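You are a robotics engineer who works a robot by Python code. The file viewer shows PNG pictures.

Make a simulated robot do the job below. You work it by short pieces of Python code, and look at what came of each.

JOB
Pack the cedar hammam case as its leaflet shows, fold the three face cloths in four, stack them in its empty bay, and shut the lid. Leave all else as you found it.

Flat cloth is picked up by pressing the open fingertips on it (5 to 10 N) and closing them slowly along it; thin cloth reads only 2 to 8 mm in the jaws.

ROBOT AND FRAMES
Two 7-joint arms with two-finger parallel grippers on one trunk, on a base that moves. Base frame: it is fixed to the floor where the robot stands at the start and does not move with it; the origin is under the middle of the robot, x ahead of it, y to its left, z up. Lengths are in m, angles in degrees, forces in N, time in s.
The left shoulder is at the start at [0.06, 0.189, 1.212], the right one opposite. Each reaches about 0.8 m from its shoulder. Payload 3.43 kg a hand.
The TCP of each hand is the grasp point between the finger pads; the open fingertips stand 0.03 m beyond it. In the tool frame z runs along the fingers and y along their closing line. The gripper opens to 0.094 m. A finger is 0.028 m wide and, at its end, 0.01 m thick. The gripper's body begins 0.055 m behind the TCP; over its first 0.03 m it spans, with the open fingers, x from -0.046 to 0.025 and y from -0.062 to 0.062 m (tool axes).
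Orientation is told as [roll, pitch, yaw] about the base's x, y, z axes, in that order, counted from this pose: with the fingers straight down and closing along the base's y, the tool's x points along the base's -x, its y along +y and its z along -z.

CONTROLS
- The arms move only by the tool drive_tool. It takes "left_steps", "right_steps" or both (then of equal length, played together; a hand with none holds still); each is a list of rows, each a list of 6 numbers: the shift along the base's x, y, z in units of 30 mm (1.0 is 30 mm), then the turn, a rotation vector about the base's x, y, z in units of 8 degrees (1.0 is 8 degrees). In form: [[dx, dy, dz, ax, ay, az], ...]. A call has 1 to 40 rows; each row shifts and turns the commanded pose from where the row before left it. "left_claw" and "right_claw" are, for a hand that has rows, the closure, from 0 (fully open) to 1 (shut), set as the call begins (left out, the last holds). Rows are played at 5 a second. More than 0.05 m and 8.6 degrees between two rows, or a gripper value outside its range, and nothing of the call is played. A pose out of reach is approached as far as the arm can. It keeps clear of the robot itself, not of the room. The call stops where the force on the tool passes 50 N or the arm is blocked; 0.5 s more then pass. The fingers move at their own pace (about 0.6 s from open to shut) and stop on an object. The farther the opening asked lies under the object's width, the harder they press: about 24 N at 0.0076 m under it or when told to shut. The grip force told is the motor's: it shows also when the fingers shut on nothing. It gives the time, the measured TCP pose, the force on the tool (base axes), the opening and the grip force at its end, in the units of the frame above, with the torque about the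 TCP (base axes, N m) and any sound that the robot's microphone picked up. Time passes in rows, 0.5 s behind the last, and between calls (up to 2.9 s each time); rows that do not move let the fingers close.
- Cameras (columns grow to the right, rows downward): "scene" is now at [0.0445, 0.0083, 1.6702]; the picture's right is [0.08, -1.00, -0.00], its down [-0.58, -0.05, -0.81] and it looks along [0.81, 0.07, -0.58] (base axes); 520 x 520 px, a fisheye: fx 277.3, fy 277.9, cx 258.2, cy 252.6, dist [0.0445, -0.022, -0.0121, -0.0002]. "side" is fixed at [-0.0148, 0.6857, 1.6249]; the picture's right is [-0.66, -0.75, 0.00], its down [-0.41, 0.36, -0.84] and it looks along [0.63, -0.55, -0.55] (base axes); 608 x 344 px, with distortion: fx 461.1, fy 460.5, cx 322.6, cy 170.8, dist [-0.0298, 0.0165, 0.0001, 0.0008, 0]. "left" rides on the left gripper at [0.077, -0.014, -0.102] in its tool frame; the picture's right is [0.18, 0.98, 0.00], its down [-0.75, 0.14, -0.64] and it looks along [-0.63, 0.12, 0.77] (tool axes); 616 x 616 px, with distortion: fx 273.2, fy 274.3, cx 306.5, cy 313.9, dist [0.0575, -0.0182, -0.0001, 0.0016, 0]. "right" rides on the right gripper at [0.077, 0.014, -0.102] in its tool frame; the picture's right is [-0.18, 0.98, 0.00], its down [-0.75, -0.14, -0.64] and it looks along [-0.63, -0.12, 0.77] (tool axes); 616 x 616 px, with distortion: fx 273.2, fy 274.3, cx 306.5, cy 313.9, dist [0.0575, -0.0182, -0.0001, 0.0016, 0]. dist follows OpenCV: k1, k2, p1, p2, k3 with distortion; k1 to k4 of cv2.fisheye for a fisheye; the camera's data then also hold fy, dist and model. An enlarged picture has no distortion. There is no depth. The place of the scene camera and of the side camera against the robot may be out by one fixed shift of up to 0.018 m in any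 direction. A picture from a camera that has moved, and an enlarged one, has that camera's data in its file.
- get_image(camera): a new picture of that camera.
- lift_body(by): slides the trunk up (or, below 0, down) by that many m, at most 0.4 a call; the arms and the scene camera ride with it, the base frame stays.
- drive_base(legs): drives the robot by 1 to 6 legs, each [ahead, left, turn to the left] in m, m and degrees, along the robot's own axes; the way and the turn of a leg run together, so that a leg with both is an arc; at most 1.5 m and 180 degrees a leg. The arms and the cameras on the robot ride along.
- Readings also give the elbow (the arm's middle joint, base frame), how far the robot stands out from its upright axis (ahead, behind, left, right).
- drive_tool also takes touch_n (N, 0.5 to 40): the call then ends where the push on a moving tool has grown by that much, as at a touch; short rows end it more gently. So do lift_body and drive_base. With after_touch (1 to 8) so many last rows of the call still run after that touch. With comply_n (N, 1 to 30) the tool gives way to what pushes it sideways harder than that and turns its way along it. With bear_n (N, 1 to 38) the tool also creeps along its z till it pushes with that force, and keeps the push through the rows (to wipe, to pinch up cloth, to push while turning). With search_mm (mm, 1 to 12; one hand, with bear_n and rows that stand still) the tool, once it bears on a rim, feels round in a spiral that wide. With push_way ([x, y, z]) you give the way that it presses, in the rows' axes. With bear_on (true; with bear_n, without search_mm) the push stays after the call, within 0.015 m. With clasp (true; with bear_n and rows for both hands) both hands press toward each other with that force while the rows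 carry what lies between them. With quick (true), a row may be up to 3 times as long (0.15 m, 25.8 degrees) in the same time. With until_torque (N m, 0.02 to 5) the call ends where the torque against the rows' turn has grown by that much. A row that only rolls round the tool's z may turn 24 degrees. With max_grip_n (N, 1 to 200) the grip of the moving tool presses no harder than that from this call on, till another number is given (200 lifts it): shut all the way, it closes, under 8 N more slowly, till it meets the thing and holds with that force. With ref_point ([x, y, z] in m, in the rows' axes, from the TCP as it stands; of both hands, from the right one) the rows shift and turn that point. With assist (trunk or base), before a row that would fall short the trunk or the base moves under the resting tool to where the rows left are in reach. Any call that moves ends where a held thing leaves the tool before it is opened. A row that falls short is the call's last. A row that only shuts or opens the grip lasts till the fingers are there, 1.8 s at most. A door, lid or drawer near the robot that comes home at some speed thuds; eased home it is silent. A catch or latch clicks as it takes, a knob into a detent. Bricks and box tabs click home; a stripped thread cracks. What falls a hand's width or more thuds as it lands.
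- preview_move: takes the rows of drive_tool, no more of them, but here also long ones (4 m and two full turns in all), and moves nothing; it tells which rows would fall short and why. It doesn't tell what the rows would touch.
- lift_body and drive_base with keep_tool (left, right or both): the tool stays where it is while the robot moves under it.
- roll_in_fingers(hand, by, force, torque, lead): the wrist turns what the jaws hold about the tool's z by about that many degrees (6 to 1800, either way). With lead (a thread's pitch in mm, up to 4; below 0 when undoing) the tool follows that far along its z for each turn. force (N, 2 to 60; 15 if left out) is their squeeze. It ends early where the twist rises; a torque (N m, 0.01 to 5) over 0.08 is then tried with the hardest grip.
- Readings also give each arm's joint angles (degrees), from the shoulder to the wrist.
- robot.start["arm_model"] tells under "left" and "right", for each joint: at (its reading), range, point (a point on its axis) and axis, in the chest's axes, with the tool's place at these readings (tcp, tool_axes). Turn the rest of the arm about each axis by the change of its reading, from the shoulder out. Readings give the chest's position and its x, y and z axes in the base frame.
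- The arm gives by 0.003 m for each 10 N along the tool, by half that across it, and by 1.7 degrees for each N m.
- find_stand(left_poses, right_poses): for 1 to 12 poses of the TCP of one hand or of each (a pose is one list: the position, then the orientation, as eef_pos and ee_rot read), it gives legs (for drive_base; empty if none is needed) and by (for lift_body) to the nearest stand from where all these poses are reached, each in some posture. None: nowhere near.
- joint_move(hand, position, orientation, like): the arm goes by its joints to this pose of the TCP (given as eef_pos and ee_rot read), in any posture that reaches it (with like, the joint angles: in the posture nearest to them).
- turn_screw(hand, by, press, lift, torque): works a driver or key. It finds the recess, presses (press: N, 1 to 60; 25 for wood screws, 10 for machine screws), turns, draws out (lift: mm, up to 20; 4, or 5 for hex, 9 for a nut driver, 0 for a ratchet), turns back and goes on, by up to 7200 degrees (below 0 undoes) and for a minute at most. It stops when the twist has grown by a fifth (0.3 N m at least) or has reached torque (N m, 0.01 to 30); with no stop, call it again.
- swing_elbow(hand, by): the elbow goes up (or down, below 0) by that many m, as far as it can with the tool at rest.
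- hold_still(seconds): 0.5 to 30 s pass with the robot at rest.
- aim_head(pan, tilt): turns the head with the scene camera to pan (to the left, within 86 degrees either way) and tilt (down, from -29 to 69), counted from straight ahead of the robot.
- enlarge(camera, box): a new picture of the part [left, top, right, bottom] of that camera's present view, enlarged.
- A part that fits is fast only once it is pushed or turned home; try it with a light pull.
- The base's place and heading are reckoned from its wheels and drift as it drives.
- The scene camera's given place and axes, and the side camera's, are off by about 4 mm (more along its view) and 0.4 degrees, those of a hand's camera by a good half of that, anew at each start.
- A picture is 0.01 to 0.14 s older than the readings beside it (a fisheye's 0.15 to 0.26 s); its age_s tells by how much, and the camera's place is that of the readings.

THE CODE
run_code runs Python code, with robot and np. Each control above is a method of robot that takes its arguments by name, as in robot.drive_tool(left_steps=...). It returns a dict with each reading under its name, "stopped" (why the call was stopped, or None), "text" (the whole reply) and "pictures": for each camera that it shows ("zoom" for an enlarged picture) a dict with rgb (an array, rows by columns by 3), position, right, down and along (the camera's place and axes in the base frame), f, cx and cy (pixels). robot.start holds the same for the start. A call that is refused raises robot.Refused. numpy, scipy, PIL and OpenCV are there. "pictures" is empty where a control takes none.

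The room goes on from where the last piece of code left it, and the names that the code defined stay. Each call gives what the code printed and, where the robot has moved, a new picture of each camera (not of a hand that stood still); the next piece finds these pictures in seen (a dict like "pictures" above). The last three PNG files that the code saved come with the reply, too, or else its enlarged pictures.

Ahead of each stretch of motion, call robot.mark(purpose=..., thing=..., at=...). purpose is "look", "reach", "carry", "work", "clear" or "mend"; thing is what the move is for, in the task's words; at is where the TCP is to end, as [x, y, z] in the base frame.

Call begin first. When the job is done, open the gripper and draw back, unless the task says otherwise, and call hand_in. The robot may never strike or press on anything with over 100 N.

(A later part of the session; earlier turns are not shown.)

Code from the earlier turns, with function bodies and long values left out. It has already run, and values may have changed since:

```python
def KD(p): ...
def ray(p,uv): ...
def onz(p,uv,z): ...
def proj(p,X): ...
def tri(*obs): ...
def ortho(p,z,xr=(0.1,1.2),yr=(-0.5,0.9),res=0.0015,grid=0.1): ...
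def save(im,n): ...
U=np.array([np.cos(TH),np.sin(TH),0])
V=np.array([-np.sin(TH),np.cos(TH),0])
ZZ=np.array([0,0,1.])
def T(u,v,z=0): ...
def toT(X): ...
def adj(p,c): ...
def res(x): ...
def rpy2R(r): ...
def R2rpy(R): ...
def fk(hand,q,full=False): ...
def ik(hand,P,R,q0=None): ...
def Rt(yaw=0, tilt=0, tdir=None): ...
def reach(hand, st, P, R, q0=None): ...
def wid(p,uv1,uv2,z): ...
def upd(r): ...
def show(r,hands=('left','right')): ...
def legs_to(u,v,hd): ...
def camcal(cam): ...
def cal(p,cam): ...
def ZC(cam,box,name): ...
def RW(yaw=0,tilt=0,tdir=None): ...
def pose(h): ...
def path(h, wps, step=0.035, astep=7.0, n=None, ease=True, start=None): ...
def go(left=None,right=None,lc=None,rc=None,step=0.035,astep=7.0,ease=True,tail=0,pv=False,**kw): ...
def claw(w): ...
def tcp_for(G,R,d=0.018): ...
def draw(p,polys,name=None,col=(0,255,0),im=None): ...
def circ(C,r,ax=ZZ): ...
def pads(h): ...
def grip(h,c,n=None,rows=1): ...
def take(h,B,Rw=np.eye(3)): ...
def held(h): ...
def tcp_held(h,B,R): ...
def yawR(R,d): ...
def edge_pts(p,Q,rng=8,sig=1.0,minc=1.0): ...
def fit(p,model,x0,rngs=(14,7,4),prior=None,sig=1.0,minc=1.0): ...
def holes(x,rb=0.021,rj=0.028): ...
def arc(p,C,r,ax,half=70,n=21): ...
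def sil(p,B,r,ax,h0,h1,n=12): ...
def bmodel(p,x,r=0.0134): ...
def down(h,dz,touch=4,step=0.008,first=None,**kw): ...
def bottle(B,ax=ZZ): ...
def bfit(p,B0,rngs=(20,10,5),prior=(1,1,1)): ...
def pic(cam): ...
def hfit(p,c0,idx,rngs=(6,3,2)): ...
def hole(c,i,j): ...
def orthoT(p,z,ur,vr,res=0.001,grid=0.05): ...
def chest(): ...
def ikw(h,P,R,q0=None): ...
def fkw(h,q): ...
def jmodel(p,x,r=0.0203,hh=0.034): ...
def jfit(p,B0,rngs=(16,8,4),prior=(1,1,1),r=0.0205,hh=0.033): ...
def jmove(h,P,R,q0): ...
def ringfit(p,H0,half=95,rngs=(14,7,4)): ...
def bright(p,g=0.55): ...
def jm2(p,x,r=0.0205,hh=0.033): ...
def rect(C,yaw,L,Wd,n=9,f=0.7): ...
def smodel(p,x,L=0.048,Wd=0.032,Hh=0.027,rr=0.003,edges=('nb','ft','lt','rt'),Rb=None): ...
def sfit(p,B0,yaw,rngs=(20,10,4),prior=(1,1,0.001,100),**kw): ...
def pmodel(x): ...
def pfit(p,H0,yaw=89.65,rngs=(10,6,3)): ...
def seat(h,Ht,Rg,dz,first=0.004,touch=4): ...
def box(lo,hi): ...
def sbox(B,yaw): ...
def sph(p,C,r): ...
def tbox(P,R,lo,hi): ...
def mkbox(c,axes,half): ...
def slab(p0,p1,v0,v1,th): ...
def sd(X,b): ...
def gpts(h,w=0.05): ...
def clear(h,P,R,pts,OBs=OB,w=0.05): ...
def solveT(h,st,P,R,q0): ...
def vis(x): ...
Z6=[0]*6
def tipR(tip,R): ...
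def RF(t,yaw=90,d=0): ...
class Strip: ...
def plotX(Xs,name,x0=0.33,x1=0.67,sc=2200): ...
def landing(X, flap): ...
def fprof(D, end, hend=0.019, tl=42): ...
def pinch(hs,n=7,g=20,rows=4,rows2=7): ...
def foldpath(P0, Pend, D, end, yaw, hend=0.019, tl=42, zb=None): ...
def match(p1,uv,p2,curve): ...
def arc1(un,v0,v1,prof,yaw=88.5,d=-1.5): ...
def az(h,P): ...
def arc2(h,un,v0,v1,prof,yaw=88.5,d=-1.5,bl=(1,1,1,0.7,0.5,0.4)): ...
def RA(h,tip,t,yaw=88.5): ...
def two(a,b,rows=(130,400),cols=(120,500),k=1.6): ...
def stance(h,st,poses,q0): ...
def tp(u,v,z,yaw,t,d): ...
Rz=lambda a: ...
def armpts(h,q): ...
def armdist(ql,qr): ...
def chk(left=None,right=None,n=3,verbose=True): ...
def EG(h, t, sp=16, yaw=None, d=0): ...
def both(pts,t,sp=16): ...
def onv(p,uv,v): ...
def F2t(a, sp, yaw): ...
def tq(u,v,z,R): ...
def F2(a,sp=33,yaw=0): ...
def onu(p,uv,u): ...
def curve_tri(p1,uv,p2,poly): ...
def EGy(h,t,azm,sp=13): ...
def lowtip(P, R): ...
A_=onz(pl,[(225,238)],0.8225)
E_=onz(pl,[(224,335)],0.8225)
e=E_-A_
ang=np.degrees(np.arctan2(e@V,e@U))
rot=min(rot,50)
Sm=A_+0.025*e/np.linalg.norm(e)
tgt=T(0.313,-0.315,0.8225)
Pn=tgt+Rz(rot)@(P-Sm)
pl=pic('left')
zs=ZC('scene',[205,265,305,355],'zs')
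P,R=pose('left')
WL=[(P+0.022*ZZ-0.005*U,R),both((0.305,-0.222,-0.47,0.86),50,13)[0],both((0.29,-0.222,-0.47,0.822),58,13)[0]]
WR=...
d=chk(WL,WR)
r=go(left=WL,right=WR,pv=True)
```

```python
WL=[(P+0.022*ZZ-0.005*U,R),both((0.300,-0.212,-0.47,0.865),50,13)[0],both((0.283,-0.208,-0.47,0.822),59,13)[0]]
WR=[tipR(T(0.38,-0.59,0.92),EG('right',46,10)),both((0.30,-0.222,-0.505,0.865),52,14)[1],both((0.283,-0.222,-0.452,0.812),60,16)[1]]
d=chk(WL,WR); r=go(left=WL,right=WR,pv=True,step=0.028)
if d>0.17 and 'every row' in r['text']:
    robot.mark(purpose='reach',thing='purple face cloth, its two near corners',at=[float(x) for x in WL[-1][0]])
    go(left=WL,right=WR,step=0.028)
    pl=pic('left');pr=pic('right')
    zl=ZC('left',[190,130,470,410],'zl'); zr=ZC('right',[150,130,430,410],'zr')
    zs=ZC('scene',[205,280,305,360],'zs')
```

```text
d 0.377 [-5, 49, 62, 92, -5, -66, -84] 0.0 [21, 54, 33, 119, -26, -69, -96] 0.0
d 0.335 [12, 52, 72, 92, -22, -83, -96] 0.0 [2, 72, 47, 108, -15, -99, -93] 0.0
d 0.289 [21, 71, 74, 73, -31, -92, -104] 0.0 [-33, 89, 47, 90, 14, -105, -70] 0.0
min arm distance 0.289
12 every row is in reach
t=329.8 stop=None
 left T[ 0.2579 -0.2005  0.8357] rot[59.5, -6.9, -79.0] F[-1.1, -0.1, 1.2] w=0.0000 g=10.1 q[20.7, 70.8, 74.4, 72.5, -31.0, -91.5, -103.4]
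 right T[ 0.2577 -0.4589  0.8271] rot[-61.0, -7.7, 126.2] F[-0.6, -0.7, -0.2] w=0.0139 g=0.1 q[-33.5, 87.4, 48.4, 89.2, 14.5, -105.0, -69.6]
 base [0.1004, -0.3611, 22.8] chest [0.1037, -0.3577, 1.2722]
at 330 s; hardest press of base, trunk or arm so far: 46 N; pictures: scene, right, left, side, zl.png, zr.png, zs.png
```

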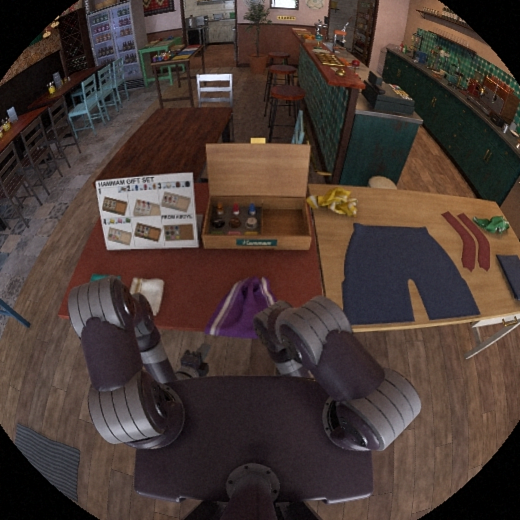

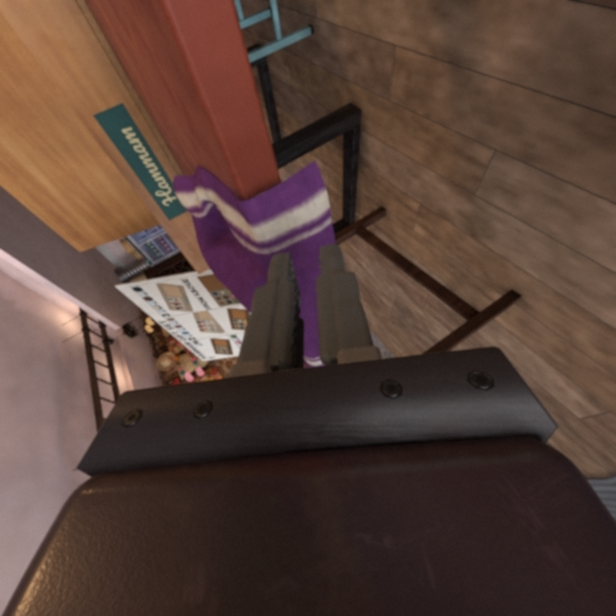

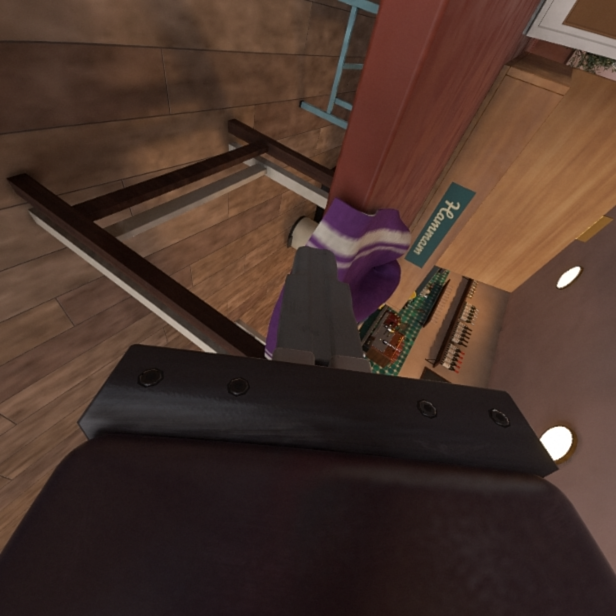

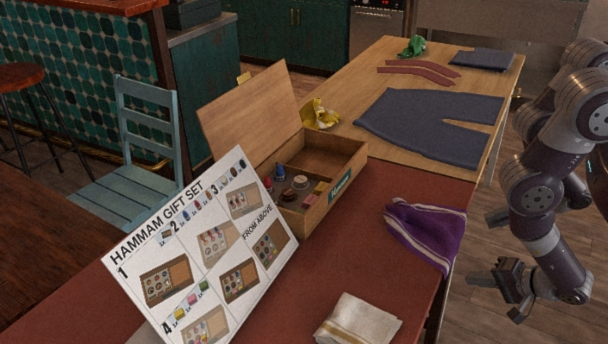

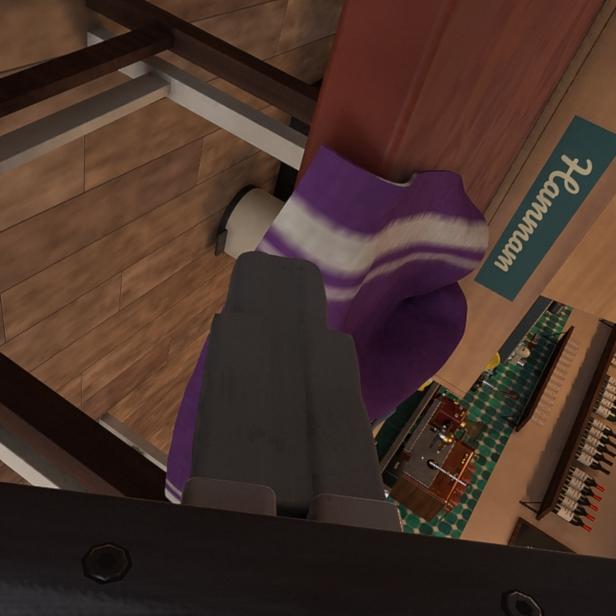

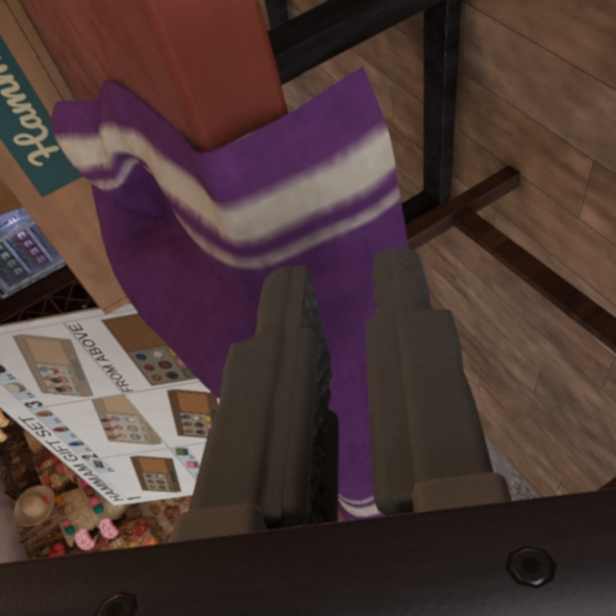

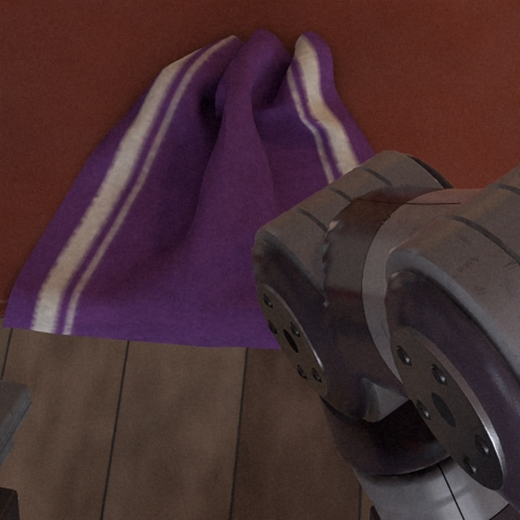

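```python
for n,obs in [('A',[(zl,(323,146)),(zs,(3,326))]),('A stripe',[(zl,(285,210)),(zs,(44,331))]),('B thin',[(zl,(166,483)),(zr,(399,193))]),('B stripe',[(zl,(166,497)),(zr,(390,150))])]:
    X,e=tri(*obs); print(n,toT(X),e)
for n,uv in [('B',(362,68)),('B stripe',(390,150)),('B thin',(399,193)),('side@edge',(203,152)),('stripe@bend',(228,222))]:
    print(n,[np.round(onv(zr,uv,v),3).tolist() for v in (-0.465,-0.455,-0.445,-0.435,-0.425)])
print('table edge',toT(onz(zr,[(190,140)],0.818)),toT(onz(zr,[(133,0)],0.818)), [np.round(onu(zr,uv,0.341),3).tolist() for uv in [(285,112),(263,0)]])
print('table edge L',toT(onz(zl,[(390,160)],0.818)),toT(onz(zl,[(448,0)],0.818)))
print(toT(zr['position']))
```

```text
A [ 0.3354 -0.1922  0.8029] [1.9, 1.9]
A stripe [ 0.3354 -0.2183  0.7962] [1.1, 1.1]
B thin [ 0.3321 -0.4304  0.7653] [1.8, 1.8]
B stripe [ 0.3324 -0.4472  0.7666] [1.8, 1.8]
B [[0.349, -0.465, 0.761], [0.365, -0.455, 0.752], [0.382, -0.445, 0.742], [0.399, -0.435, 0.733], [0.415, -0.425, 0.723]]
B stripe [[0.309, -0.465, 0.779], [0.322, -0.455, 0.771], [0.334, -0.445, 0.763], [0.347, -0.435, 0.756], [0.359, -0.425, 0.748]]
B thin [[0.293, -0.465, 0.787], [0.304, -0.455, 0.78], [0.315, -0.445, 0.774], [0.326, -0.435, 0.767], [0.337, -0.425, 0.76]]
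side@edge [[0.349, -0.465, 0.817], [0.365, -0.455, 0.813], [0.382, -0.445, 0.809], [0.398, -0.435, 0.806], [0.415, -0.425, 0.802]]
stripe@bend [[0.315, -0.465, 0.825], [0.329, -0.455, 0.822], [0.342, -0.445, 0.819], [0.355, -0.435, 0.816], [0.368, -0.425, 0.813]]
table edge [ 0.3523 -0.4678  0.818 ] [ 0.3502 -0.5054  0.818 ] [[0.341, -0.469, 0.792], [0.341, -0.497, 0.79]]
table edge L [ 0.3491 -0.196   0.818 ] [ 0.3447 -0.1525  0.818 ]
[ 0.1852 -0.5632  0.853 ]
at 330 s; hardest press of base, trunk or arm so far: 46 N; pictures: none, as the robot has not moved
```

```python
def tri2(p,uv,a,b):
    o=np.array(p['position'],float); d=ray(p,[uv])[0]; a=T(*a); e=T(*b)-a; e/=np.linalg.norm(e)
    s=np.linalg.lstsq(np.c_[d,-e],a-o,rcond=None)[0]; X=o+s[0]*d; Y=a+s[1]*e; return toT((X+Y)/2),round(float(np.linalg.norm(X-Y))*1000,1)
print(tri2(zl,(323,146),(0.32365,-0.18629,0.815),(0.32965,-0.19178,0.805)))
print(tri2(zl,(285,210),(0.31918,-0.20833,0.815),(0.3247,-0.21622,0.805)))
for n,uv in [('bevel',(392,150)),('bevel',(448,0)),('low',(312,150)),('low',(345,0))]:
    print(n,[np.round(onu(zl,uv,u),4).tolist() for u in (0.340,0.343,0.346)])
print(toT(zl['position']))
```

```text
(array([ 0.3306, -0.1919,  0.8038]), 1.1)
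(array([ 0.3286, -0.2177,  0.799 ]), 5.7)
bevel [[0.34, -0.1882, 0.8199], [0.343, -0.1898, 0.8191], [0.346, -0.1914, 0.8183]]
bevel [[0.34, -0.1511, 0.8193], [0.343, -0.152, 0.8185], [0.346, -0.1529, 0.8176]]
low [[0.34, -0.1996, 0.7969], [0.343, -0.2014, 0.7957], [0.346, -0.2032, 0.7944]]
low [[0.34, -0.16, 0.7946], [0.343, -0.1611, 0.7933], [0.346, -0.1622, 0.792]]
[ 0.1804 -0.1035  0.8633]
at 330 s; hardest press of base, trunk or arm so far: 46 N; pictures: none, as the robot has not moved
```

```python
GRp=EG('right',46,14)
def lowtipw(P,R,w=0.0):
    y=R[:,1]*(1 if R[2,1]<0 else -1); return (np.array(P)-(0.008+w/2)*y-0.029*R[:,2],R)
WR=[lowtipw(T(0.305,-0.450,0.838),EG('right',52,15),0.014),lowtipw(T(0.350,-0.448,0.842),GRp,0.014),lowtipw(T(0.356,-0.448,0.8265),GRp,0.014)]
d=chk(None,WR); r=go(right=WR,pv=True,step=0.02)
if d>0.17 and 'every row' in r['text']:
    robot.mark(purpose='work',thing='purple face cloth, bring its right corner level with the table edge',at=[float(x) for x in WR[-1][0]+0.037*U])
    go(right=WR,step=0.02)
    r=upd(robot.drive_tool(right_steps=[Z6]*4,bear_n=5,push_way=[0,0,-1])); show(r,['right'])
    P,R=pose('right')
    go(right=[(P+0.036*U,R)],step=0.012,bear_n=5,push_way=[0,0,-1])
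    zr=ZC('right',[190,120,470,400],'zr'); zl=ZC('left',[190,130,470,410],'zl')
```

```text
d 0.291 [21, 71, 74, 72, -31, -91, -103] 0.0 [-22, 72, 46, 103, 3, -95, -76] 0.0
d 0.3 [21, 71, 74, 72, -31, -91, -103] 0.0 [-16, 66, 39, 105, -2, -78, -78] 0.0
d 0.3 [21, 71, 74, 72, -31, -91, -103] 0.0 [-16, 69, 38, 102, -2, -77, -78] 0.0
min arm distance 0.288
7 every row is in reach
t=331.7 stop=None
 right T[ 0.3464 -0.4554  0.8566] rot[-46.9, -9.9, 122.1] F[-0.2, -0.5, 0.1] w=0.0139 g=0.1 q[-15.9, 68.9, 38.8, 101.4, -1.8, -76.7, -77.8]
 base [0.1004, -0.3611, 22.8] chest [0.1042, -0.3577, 1.2722]
t=332.6 stop=None
 right T[ 0.3461 -0.455   0.8557] rot[-47.0, -9.8, 122.1] F[-0.6, -1.7, 4.8] w=0.0136 g=0.1 q[-16.2, 69.1, 38.8, 101.1, -1.5, -76.8, -77.7]
 base [0.1004, -0.3611, 22.8] chest [0.1035, -0.3579, 1.2723]
  ! left_mean force: [-0.93, -0.04, 1.0]
  ! right_mean force: [-0.6, -0.99, 2.55]
t=333.9 stop=None
 right T[ 0.3821 -0.4558  0.856 ] rot[-46.9, -9.8, 122.1] F[-1.4, -1.0, 4.2] w=0.0136 g=0.0 q[-13.3, 68.7, 35.4, 98.2, -3.9, -70.1, -78.7]
 base [0.1004, -0.3611, 22.8] chest [0.1038, -0.3578, 1.2722]
at 334 s; hardest press of base, trunk or arm so far: 46 N; pictures: scene, right, side, zr.png, zl.png
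```

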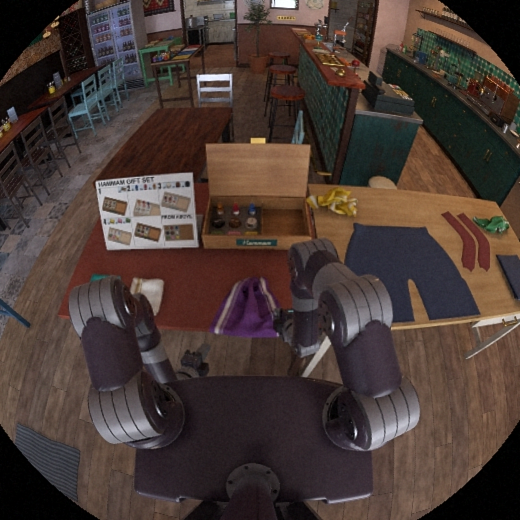

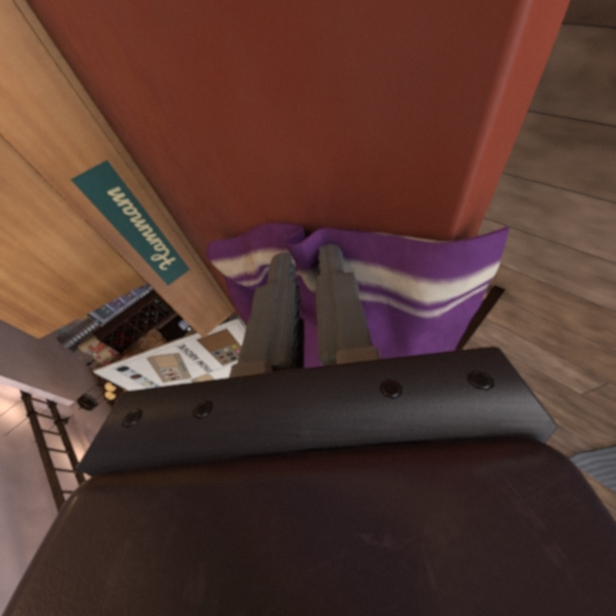

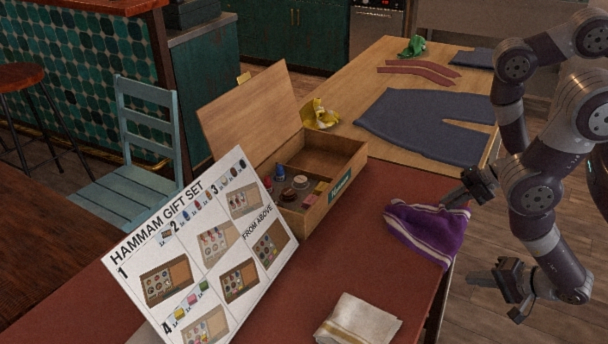

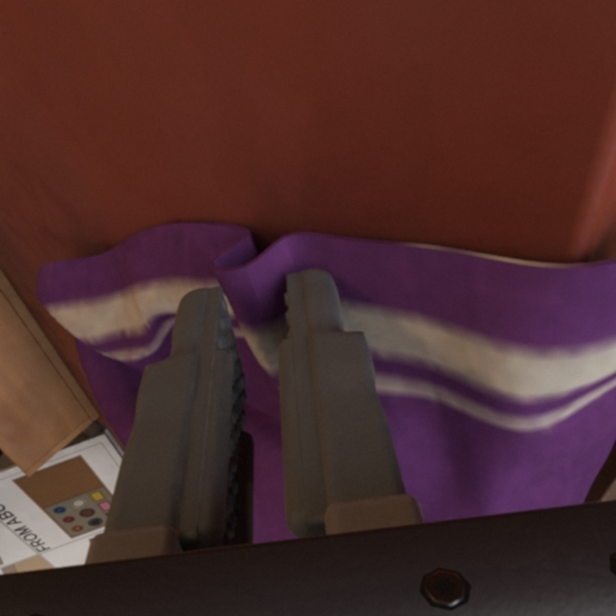

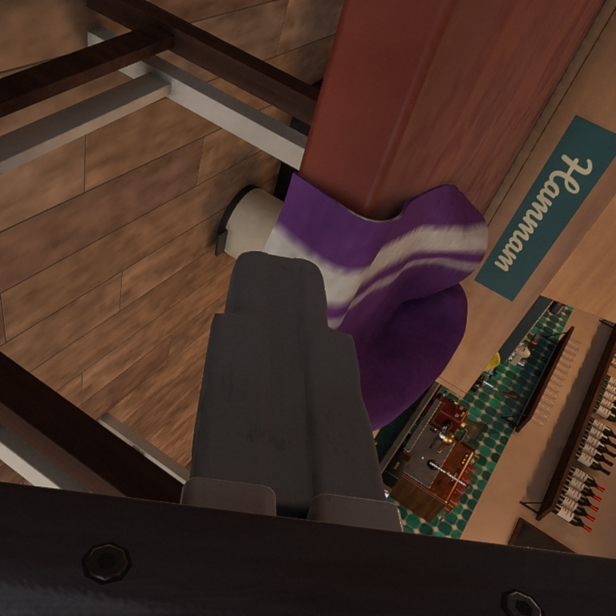

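```python
pr0=pic('right'); zr0=ZC('right',[420,190,540,310],'zr0'); zl0=zl
print([np.round(onv(pr0,(508,228),v),3).tolist() for v in (-0.465,-0.46,-0.455)],toT(onz(pr0,[(455,240)],0.821)))
P,R=pose('right'); PL,RL=pose('left')
WR=[(P+0.02*ZZ-0.008*U,R),tipR(T(0.325,-0.446,0.865),EG('right',54,14)),tipR(T(0.295,-0.444,0.826),EG('right',63,14))]
WL=[(PL,RL),tipR(T(0.288,-0.215,0.823),EG('left',62,11)),tipR(T(0.295,-0.222,0.823),EG('left',65,10))]
d=chk(WL,WR); r=go(left=WL,right=WR,pv=True,step=0.022)
if d>0.17 and 'every row' in r['text']:
    robot.mark(purpose='reach',thing='purple face cloth, its two near corners',at=[float(x) for x in WR[-1][0]])
    go(left=WL,right=WR,step=0.022,lc=claw(0.06))
    zl=ZC('left',[190,130,470,410],'zl'); zr=ZC('right',[150,130,430,410],'zr')
```

```text
[[0.332, -0.465, 0.778], [0.333, -0.46, 0.771], [0.334, -0.455, 0.764]] [ 0.3383 -0.4881  0.821 ]
d 0.313 [20, 71, 74, 72, -31, -92, -103] 0.0 [-14, 65, 36, 103, -4, -71, -79] 0.0
d 0.278 [9, 73, 75, 70, -19, -98, -98] 0.0 [-25, 69, 47, 104, 7, -94, -75] 0.0
d 0.219 [-1, 76, 74, 67, -10, -102, -92] 0.0 [-39, 85, 49, 89, 22, -103, -66] 0.0
min arm distance 0.219
8 every row is in reach
t=336.0 stop=None
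 left T[ 0.2682 -0.2168  0.8354] rot[65.3, -4.4, -77.2] F[-0.6, 0.0, 1.2] w=0.0602 g=0.0 q[0.3, 75.4, 74.5, 67.3, -11.5, -101.9, -92.8]
 right T[ 0.2687 -0.4508  0.8381] rot[-63.6, -6.1, 124.8] F[-0.7, -0.5, -0.1] w=0.0139 g=0.1 q[-39.6, 84.4, 50.0, 87.9, 22.6, -103.0, -66.4]
 base [0.1004, -0.3611, 22.8] chest [0.1037, -0.3579, 1.2722]
at 336 s; hardest press of base, trunk or arm so far: 46 N; pictures: scene, right, left, side, zr0.png, zl.png, zr.png
```

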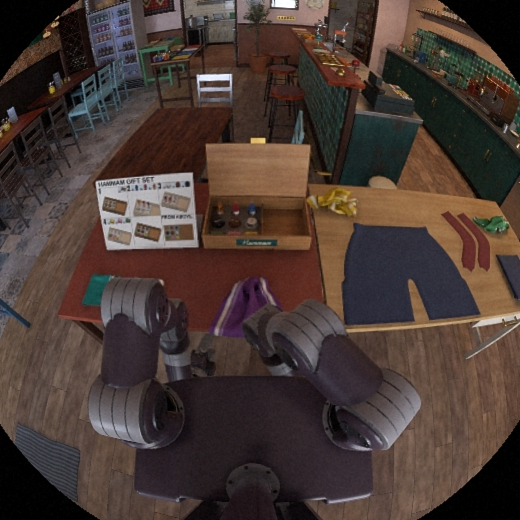

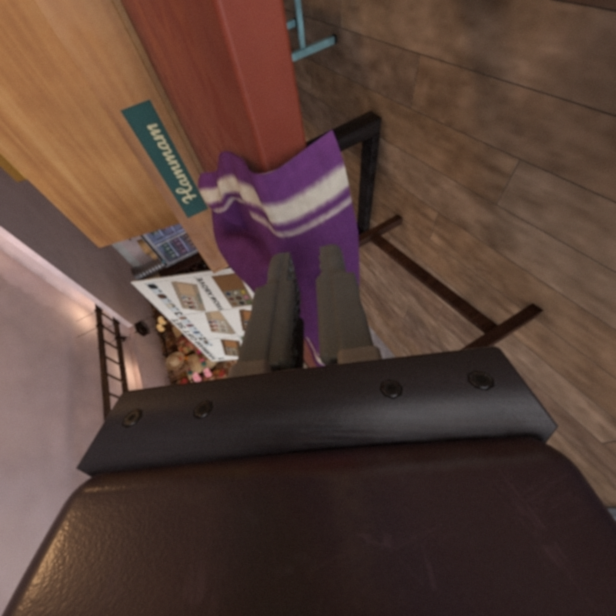

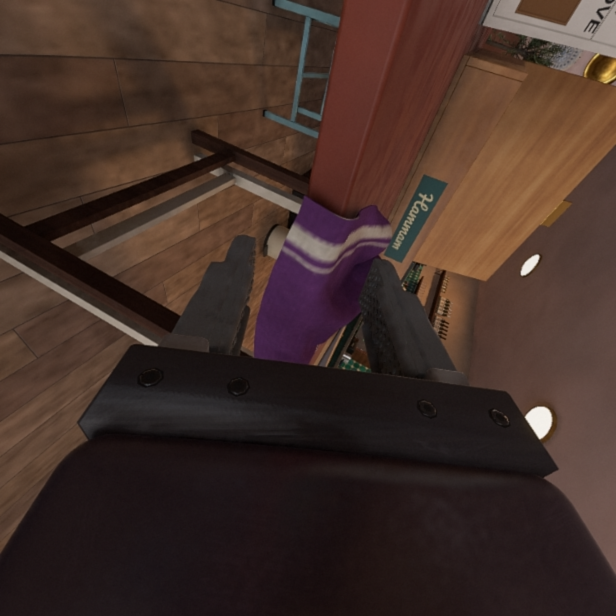

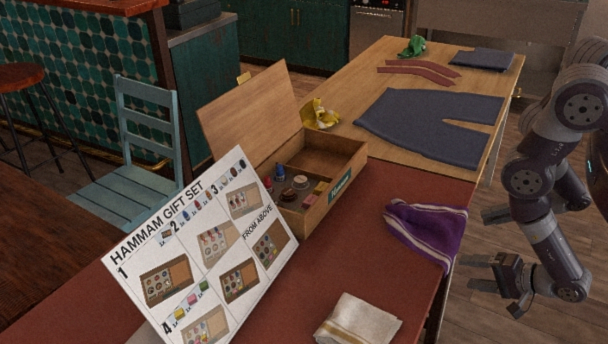

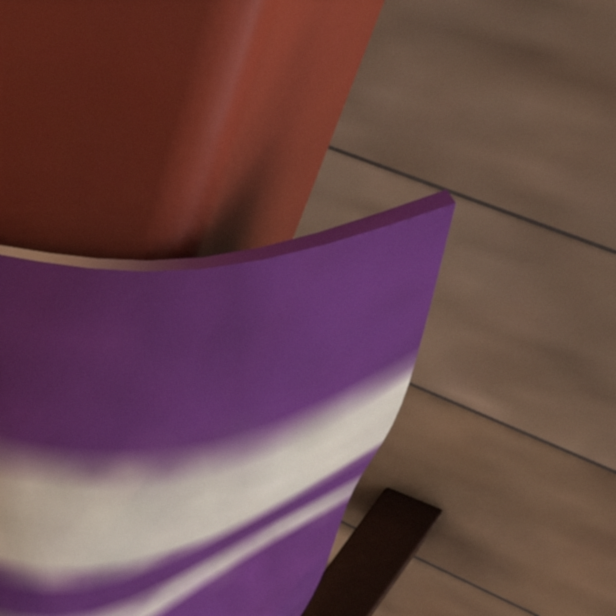

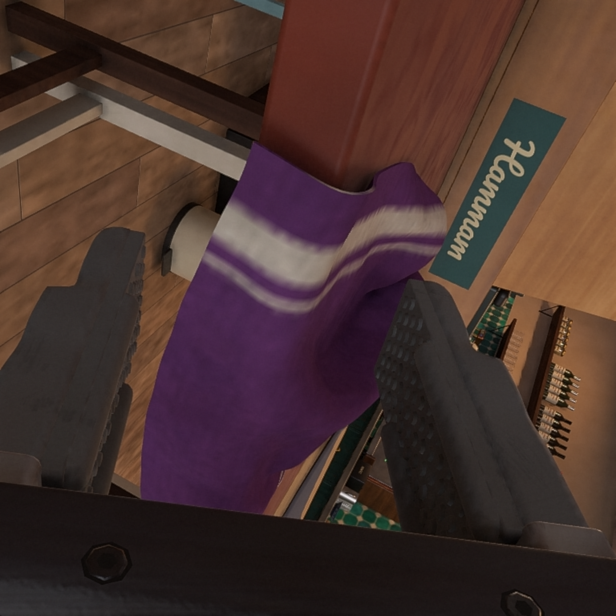

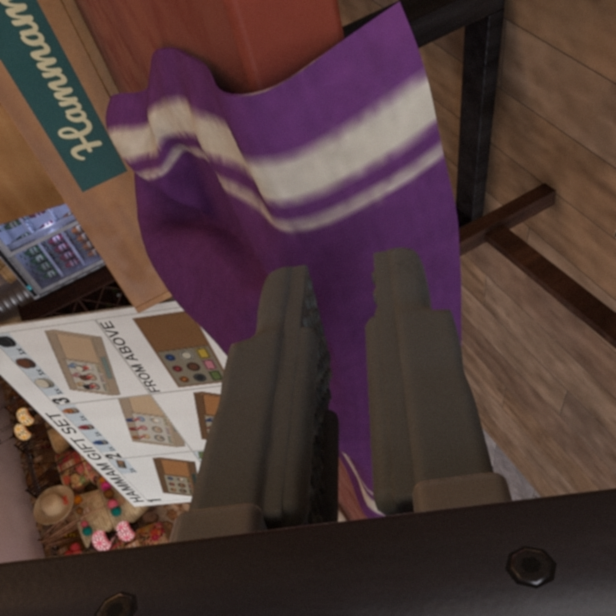

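```python
X,e=tri((zr,(400,3)),(zr0,(452,197))); print('B',toT(X),e)
X,e=tri((zr,(432,98)),(zr0,(402,405))); print('B stripe',toT(X),e)
X,e=tri((zl,(255,143)),(zl0,(293,174))); print('A',toT(X),e)
zp=ZC('side',[415,190,495,290],'zp')
for n,uv in [('B',(400,3)),('B stripe',(432,98)),('bevel',(245,92)),('edge',(459,240))]:
    print(n,[np.round(onu(zr,uv,u),3).tolist() for u in (0.326,0.332,0.338,0.344)])
for n,uv in [('A',(255,143)),('A stripe',(222,220)),('bevel',(345,185)),('edge',(160,370))]:
    print(n,[np.round(onu(zl,uv,u),3).tolist() for u in (0.326,0.332,0.338,0.344)])
```

```text
B [ 0.3305 -0.4815  0.785 ] [8.5, 8.5]
B stripe [ 0.3276 -0.4572  0.7804] [9.0, 9.0]
A [ 0.3355 -0.207   0.7949] [0.0, 0.0]
B [[0.326, -0.49, 0.783], [0.332, -0.488, 0.779], [0.338, -0.485, 0.776], [0.344, -0.482, 0.772]]
B stripe [[0.326, -0.465, 0.775], [0.332, -0.461, 0.772], [0.338, -0.457, 0.768], [0.344, -0.453, 0.764]]
bevel [[0.326, -0.487, 0.824], [0.332, -0.484, 0.822], [0.338, -0.481, 0.821], [0.344, -0.478, 0.819]]
edge [[0.326, -0.413, 0.768], [0.332, -0.407, 0.764], [0.338, -0.4, 0.76], [0.344, -0.394, 0.756]]
A [[0.326, -0.202, 0.799], [0.332, -0.205, 0.796], [0.338, -0.208, 0.794], [0.344, -0.212, 0.791]]
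A stripe [[0.326, -0.228, 0.793], [0.332, -0.232, 0.79], [0.338, -0.237, 0.788], [0.344, -0.241, 0.785]]
bevel [[0.326, -0.202, 0.825], [0.332, -0.206, 0.824], [0.338, -0.209, 0.822], [0.344, -0.212, 0.821]]
edge [[0.326, -0.305, 0.777], [0.332, -0.312, 0.774], [0.338, -0.32, 0.771], [0.344, -0.328, 0.767]]
at 336 s; hardest press of base, trunk or arm so far: 46 N; pictures: zp.png
```

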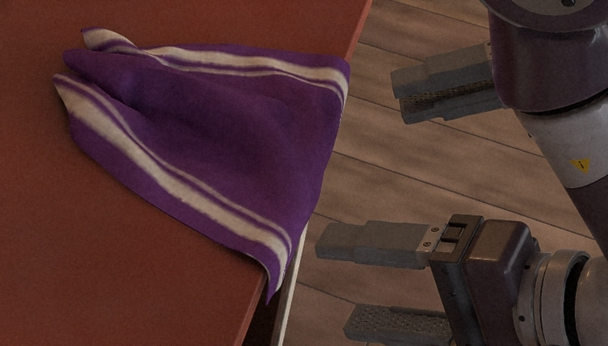

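```python
zs=ZC('scene',[205,265,305,355],'zs')
for uv in [(232,110),(262,90),(305,95),(240,170),(245,130)]: print(uv,toT(onz(zs,[uv],0.85)))
zp=ZC('side',[375,185,475,275],'zp')
```

```text
(232, 110) [ 0.5198 -0.3413  0.85  ]
(262, 90) [ 0.5372 -0.3628  0.85  ]
(305, 95) [ 0.5332 -0.3944  0.85  ]
(240, 170) [ 0.4704 -0.3485  0.85  ]
(245, 130) [ 0.503  -0.3512  0.85  ]
at 336 s; hardest press of base, trunk or arm so far: 46 N; pictures: zs.png, zp.png
```

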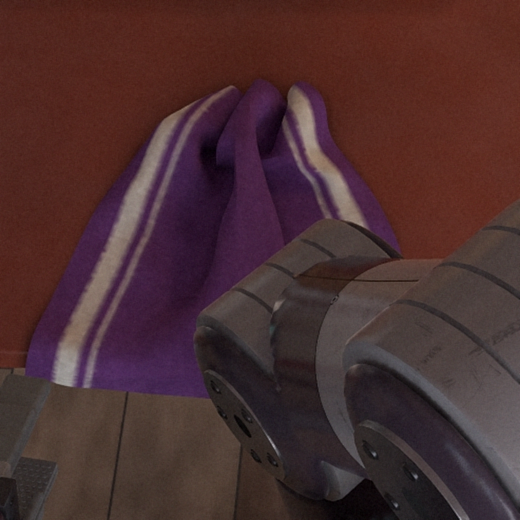

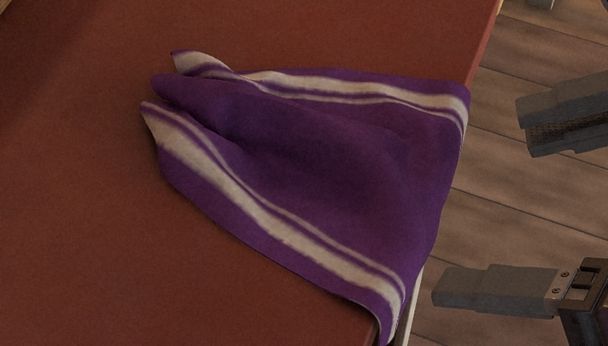

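```python
GRp=EG('right',40,8)
WR=[tipR(T(0.31,-0.44,0.875),EG('right',55,13)),lowtipw(T(0.42,-0.39,0.895),GRp,0.014),lowtipw(T(0.488,-0.367,0.875),GRp,0.014),lowtipw(T(0.50,-0.365,0.828),GRp,0.014)]
d=chk(None,WR); r=go(right=WR,pv=True,step=0.025)
if d>0.165 and 'every row' in r['text']:
    robot.mark(purpose='mend',thing='purple face cloth, draw it back so its corners lie level at the table edge',at=[float(x) for x in WR[-1][0]+0.028*U])
    go(right=WR,step=0.025)
    r=upd(robot.drive_tool(right_steps=[Z6]*4,bear_n=5,push_way=[0,0,-1])); show(r,['right'])
    zl0=ZC('left',[190,130,470,410],'zl0')
    P,R=pose('right')
    go(right=[(P+0.024*U+0.014*V,R)],step=0.01,bear_n=5,push_way=[0,0,-1])
    zl=ZC('left',[190,130,470,410],'zl')
    zp=ZC('side',[375,185,475,275],'zp')
```

```text
d 0.237 [0, 75, 74, 67, -12, -102, -93] 0.0 [-33, 67, 49, 105, 15, -96, -69] 0.0
d 0.251 [0, 75, 74, 67, -12, -102, -93] 0.0 [-27, 54, 28, 105, 14, -47, -78] 0.0
d 0.257 [0, 75, 74, 67, -12, -102, -93] 0.0 [-25, 63, 21, 91, 15, -35, -83] 0.0
d 0.261 [0, 75, 74, 67, -12, -102, -93] 0.0 [-25, 73, 19, 81, 15, -34, -83] 0.0
min arm distance 0.225
14 every row is in reach
t=339.1 stop=None
 right T[ 0.4936 -0.3693  0.8592] rot[-40.4, -6.1, 117.4] F[-0.6, -0.5, 0.5] w=0.0139 g=0.0 q[-24.7, 72.3, 20.0, 80.7, 15.2, -34.1, -83.4]
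 base [0.1004, -0.3611, 22.8] chest [0.1045, -0.3576, 1.2723]
t=340.0 stop=None
 right T[ 0.4934 -0.3691  0.8573] rot[-40.6, -6.1, 117.5] F[-1.5, -1.3, 7.0] w=0.0133 g=0.1 q[-24.7, 72.8, 20.0, 80.3, 15.1, -34.3, -83.4]
 base [0.1004, -0.3611, 22.8] chest [0.1036, -0.3579, 1.2723]
  ! left_mean force: [-0.6, -0.06, 1.11]
  ! right_mean force: [-0.6, -0.73, 2.85]
t=341.4 stop=None
 right T[ 0.5164 -0.3553  0.8574] rot[-40.4, -6.1, 117.5] F[-1.7, -1.7, 5.6] w=0.0136 g=0.0 q[-25.0, 75.7, 16.8, 75.2, 18.0, -29.0, -86.4]
 base [0.1004, -0.3611, 22.8] chest [0.1034, -0.3579, 1.2722]
at 342 s; hardest press of base, trunk or arm so far: 46 N; pictures: scene, right, side, zl0.png, zl.png, zp.png
```

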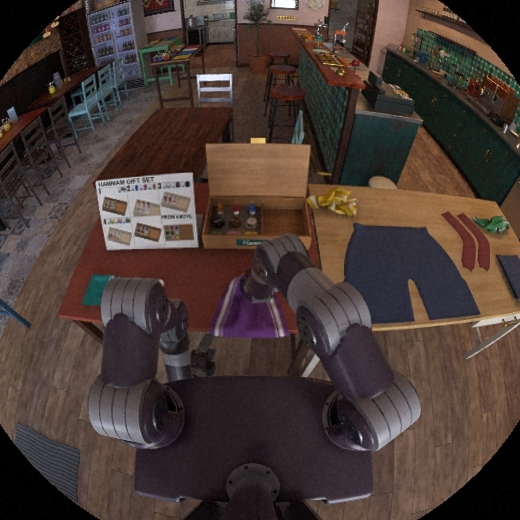

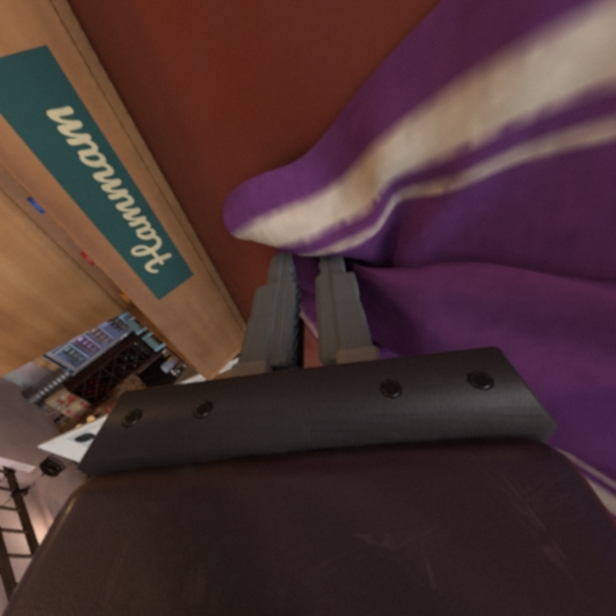

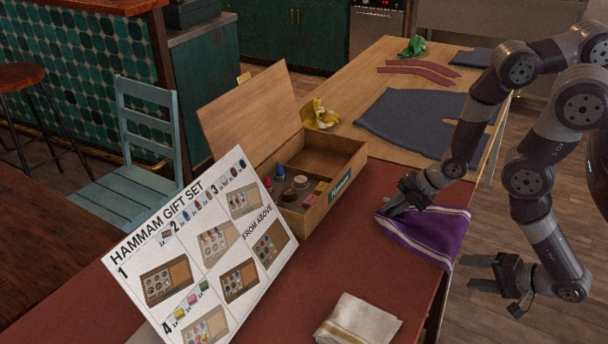

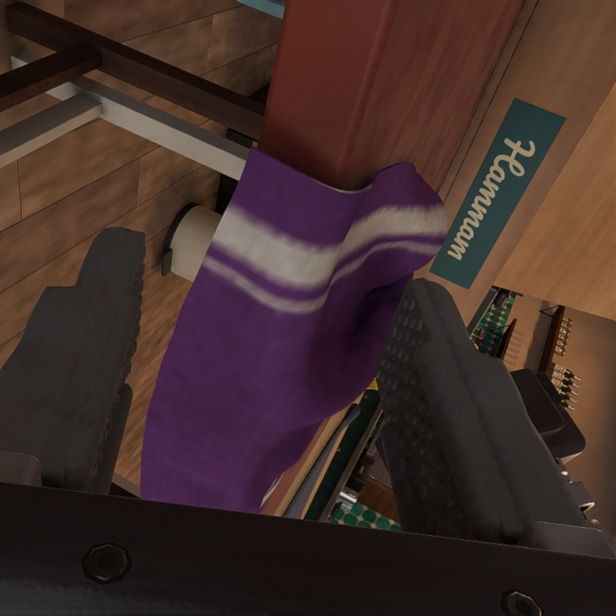

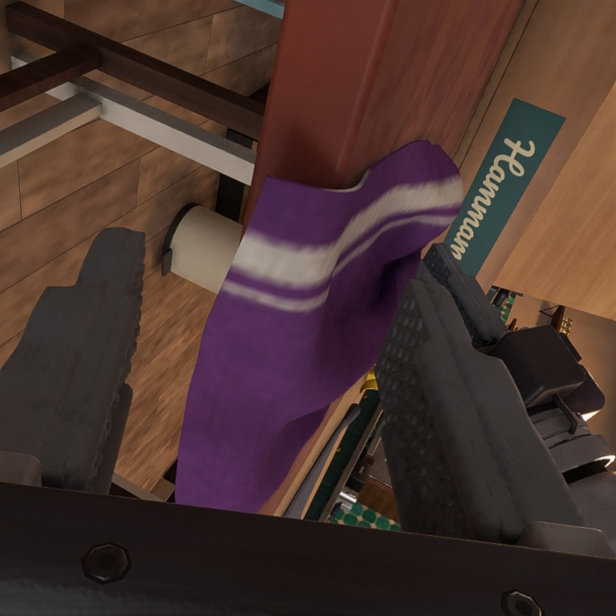

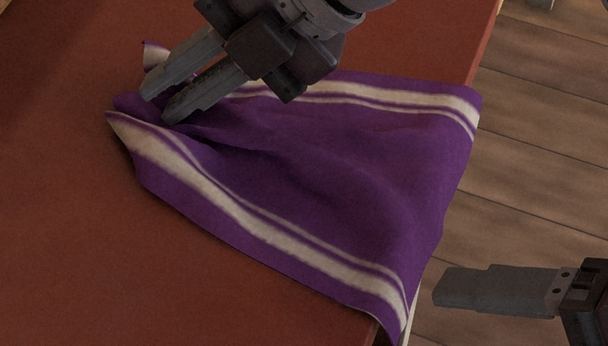

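```python
zs=ZC('scene',[205,295,305,360],'zs')
zp=ZC('side',[425,195,495,285],'zp')
for n,uv in [('A',(267,177)),('A stripe',(237,250)),('bevel',(340,188)),('edge',(195,380))]:
    print(n,[np.round(onu(zl,uv,u),3).tolist() for u in (0.314,0.32,0.326,0.332)])
```

```text
A [[0.314, -0.202, 0.808], [0.32, -0.206, 0.806], [0.326, -0.209, 0.804], [0.332, -0.213, 0.802]]
A stripe [[0.314, -0.226, 0.804], [0.32, -0.231, 0.802], [0.326, -0.236, 0.799], [0.332, -0.24, 0.797]]
bevel [[0.314, -0.197, 0.827], [0.32, -0.2, 0.825], [0.326, -0.204, 0.824], [0.332, -0.207, 0.823]]
edge [[0.314, -0.286, 0.798], [0.32, -0.293, 0.795], [0.326, -0.3, 0.793], [0.332, -0.308, 0.79]]
at 342 s; hardest press of base, trunk or arm so far: 46 N; pictures: zs.png, zp.png
```

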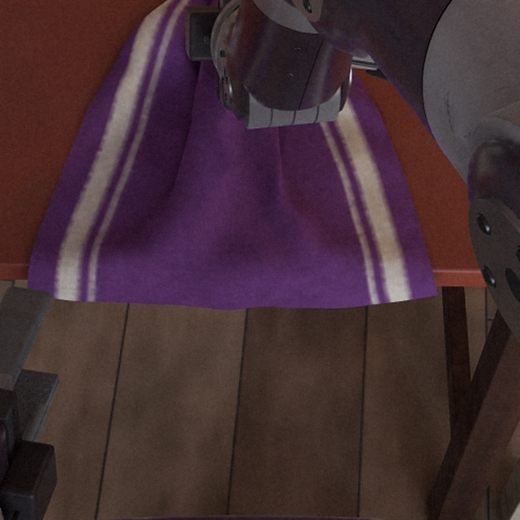

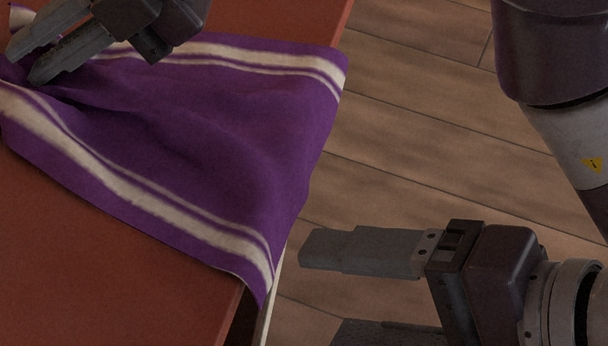

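```python
X,e=tri((zl,(237,250)),(zs,(67,299))); print('A stripe',toT(X),e,'B stripe',[toT(onz(zs,[(398,301)],z)).tolist() for z in (0.81,0.80,0.79)])
P,R=pose('right')
go(right=[(P+0.009*U+0.001*V,R)],step=0.01,ease=False,bear_n=5,push_way=[0,0,-1],tail=1)
zl=ZC('left',[190,130,470,410],'zl')
zs=ZC('scene',[205,295,305,360],'zs')
zp=ZC('side',[425,195,495,285],'zp')
```

```text
A stripe [ 0.3297 -0.2359  0.7995] [2.4, 2.4] B stripe [[0.3286060871856453, -0.4566287053511298, 0.81], [0.33235535578453507, -0.45748628193726565, 0.8], [0.3361046243834247, -0.4583438585234015, 0.79]]
t=342.3 stop=None
 right T[ 0.526  -0.3539  0.8577] rot[-40.4, -6.1, 117.5] F[-2.0, -0.8, 4.8] w=0.0136 g=0.1 q[-24.6, 76.8, 15.7, 73.3, 18.4, -27.2, -87.4]
 base [0.1004, -0.3611, 22.8] chest [0.1036, -0.3577, 1.2722]
at 343 s; hardest press of base, trunk or arm so far: 46 N; pictures: scene, right, side, zl.png, zs.png, zp.png
```

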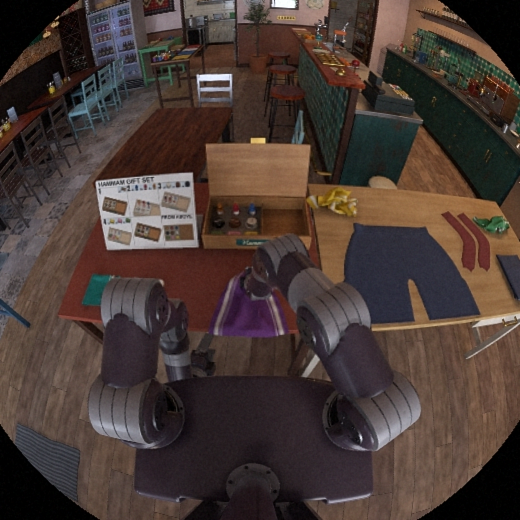

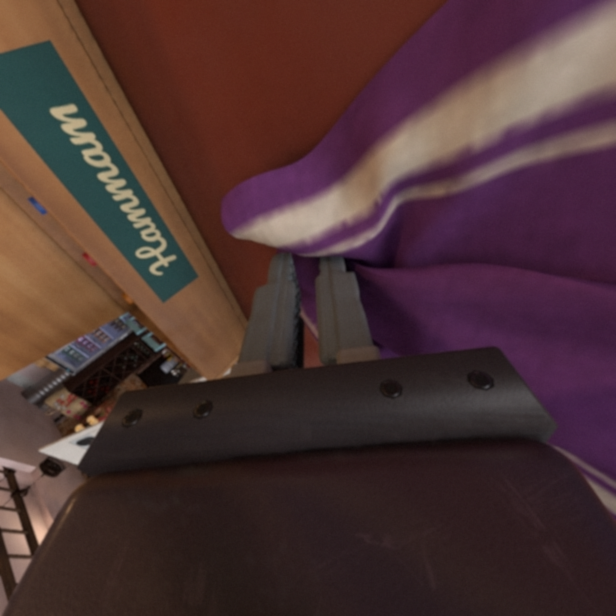

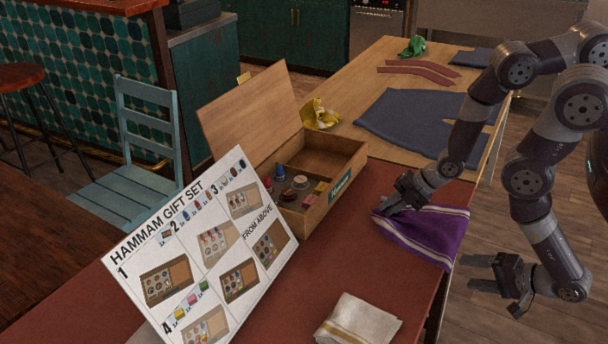

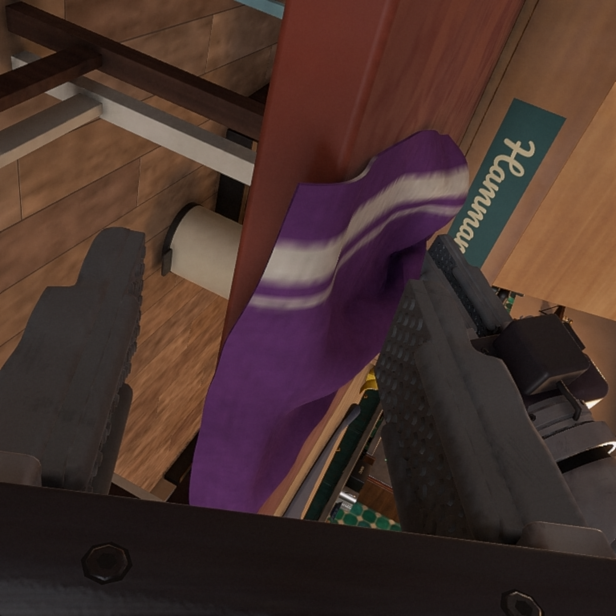

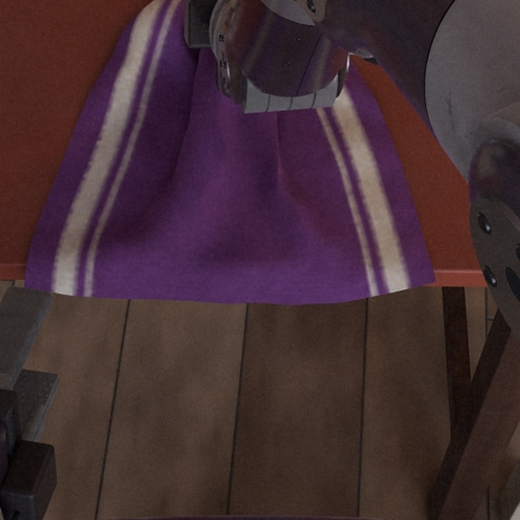

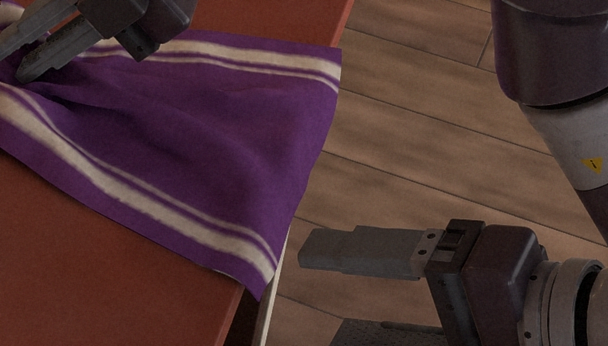

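```python
P,R=pose('right'); PL,RL=pose('left')
go(right=[(P-0.003*U-0.006*V,R)],step=0.01,ease=False,bear_n=5,push_way=[0,0,-1])
P,R=pose('right')
GR2=EG('right',64,13); GL2=EG('left',65,10)
WR=[(P+0.045*ZZ-0.012*U,R),tipR(T(0.42,-0.41,0.905),EG('right',46,11)),tipR(T(0.315,-0.455,0.868),EG('right',57,13)),tipR(T(0.300,-0.461,0.822),GR2)]
d=chk(None,WR); r=go(right=WR,pv=True,step=0.028)
if d>0.165 and 'every row' in r['text']:
    robot.mark(purpose='reach',thing='purple face cloth, its two near corners',at=[float(x) for x in WR[-1][0]])
    go(right=WR,step=0.028)
    zr=ZC('right',[150,130,430,410],'zr'); zl=ZC('left',[190,130,470,410],'zl')
    zp=ZC('side',[425,195,495,285],'zp')
```

```text
t=343.2 stop=None
 right T[ 0.5246 -0.3592  0.8574] rot[-40.6, -6.3, 117.5] F[-1.2, 0.7, 3.8] w=0.0136 g=0.1 q[-24.0, 76.2, 16.4, 74.1, 17.0, -28.2, -86.3]
 base [0.1004, -0.3611, 22.8] chest [0.104, -0.3576, 1.2722]
d 0.262 [0, 75, 74, 67, -12, -102, -93] 0.0 [-25, 67, 18, 83, 17, -29, -86] 0.0
d 0.273 [0, 75, 74, 67, -12, -102, -93] 0.0 [-23, 54, 34, 106, 7, -61, -77] 0.0
d 0.267 [0, 75, 74, 67, -12, -102, -93] 0.0 [-26, 69, 52, 101, 10, -99, -74] 0.0
d 0.254 [0, 75, 74, 67, -12, -102, -93] 0.0 [-31, 85, 52, 85, 16, -105, -72] 0.0
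min arm distance 0.254
14 every row is in reach
t=346.5 stop=None
 right T[ 0.272  -0.4692  0.8333] rot[-64.5, -5.6, 123.8] F[-0.2, -0.3, -0.1] w=0.0139 g=0.0 q[-31.6, 84.3, 54.4, 83.1, 16.8, -104.7, -71.5]
 base [0.1004, -0.3611, 22.8] chest [0.1036, -0.3581, 1.2722]
at 346 s; hardest press of base, trunk or arm so far: 46 N; pictures: scene, right, side, zr.png, zl.png, zp.png
```

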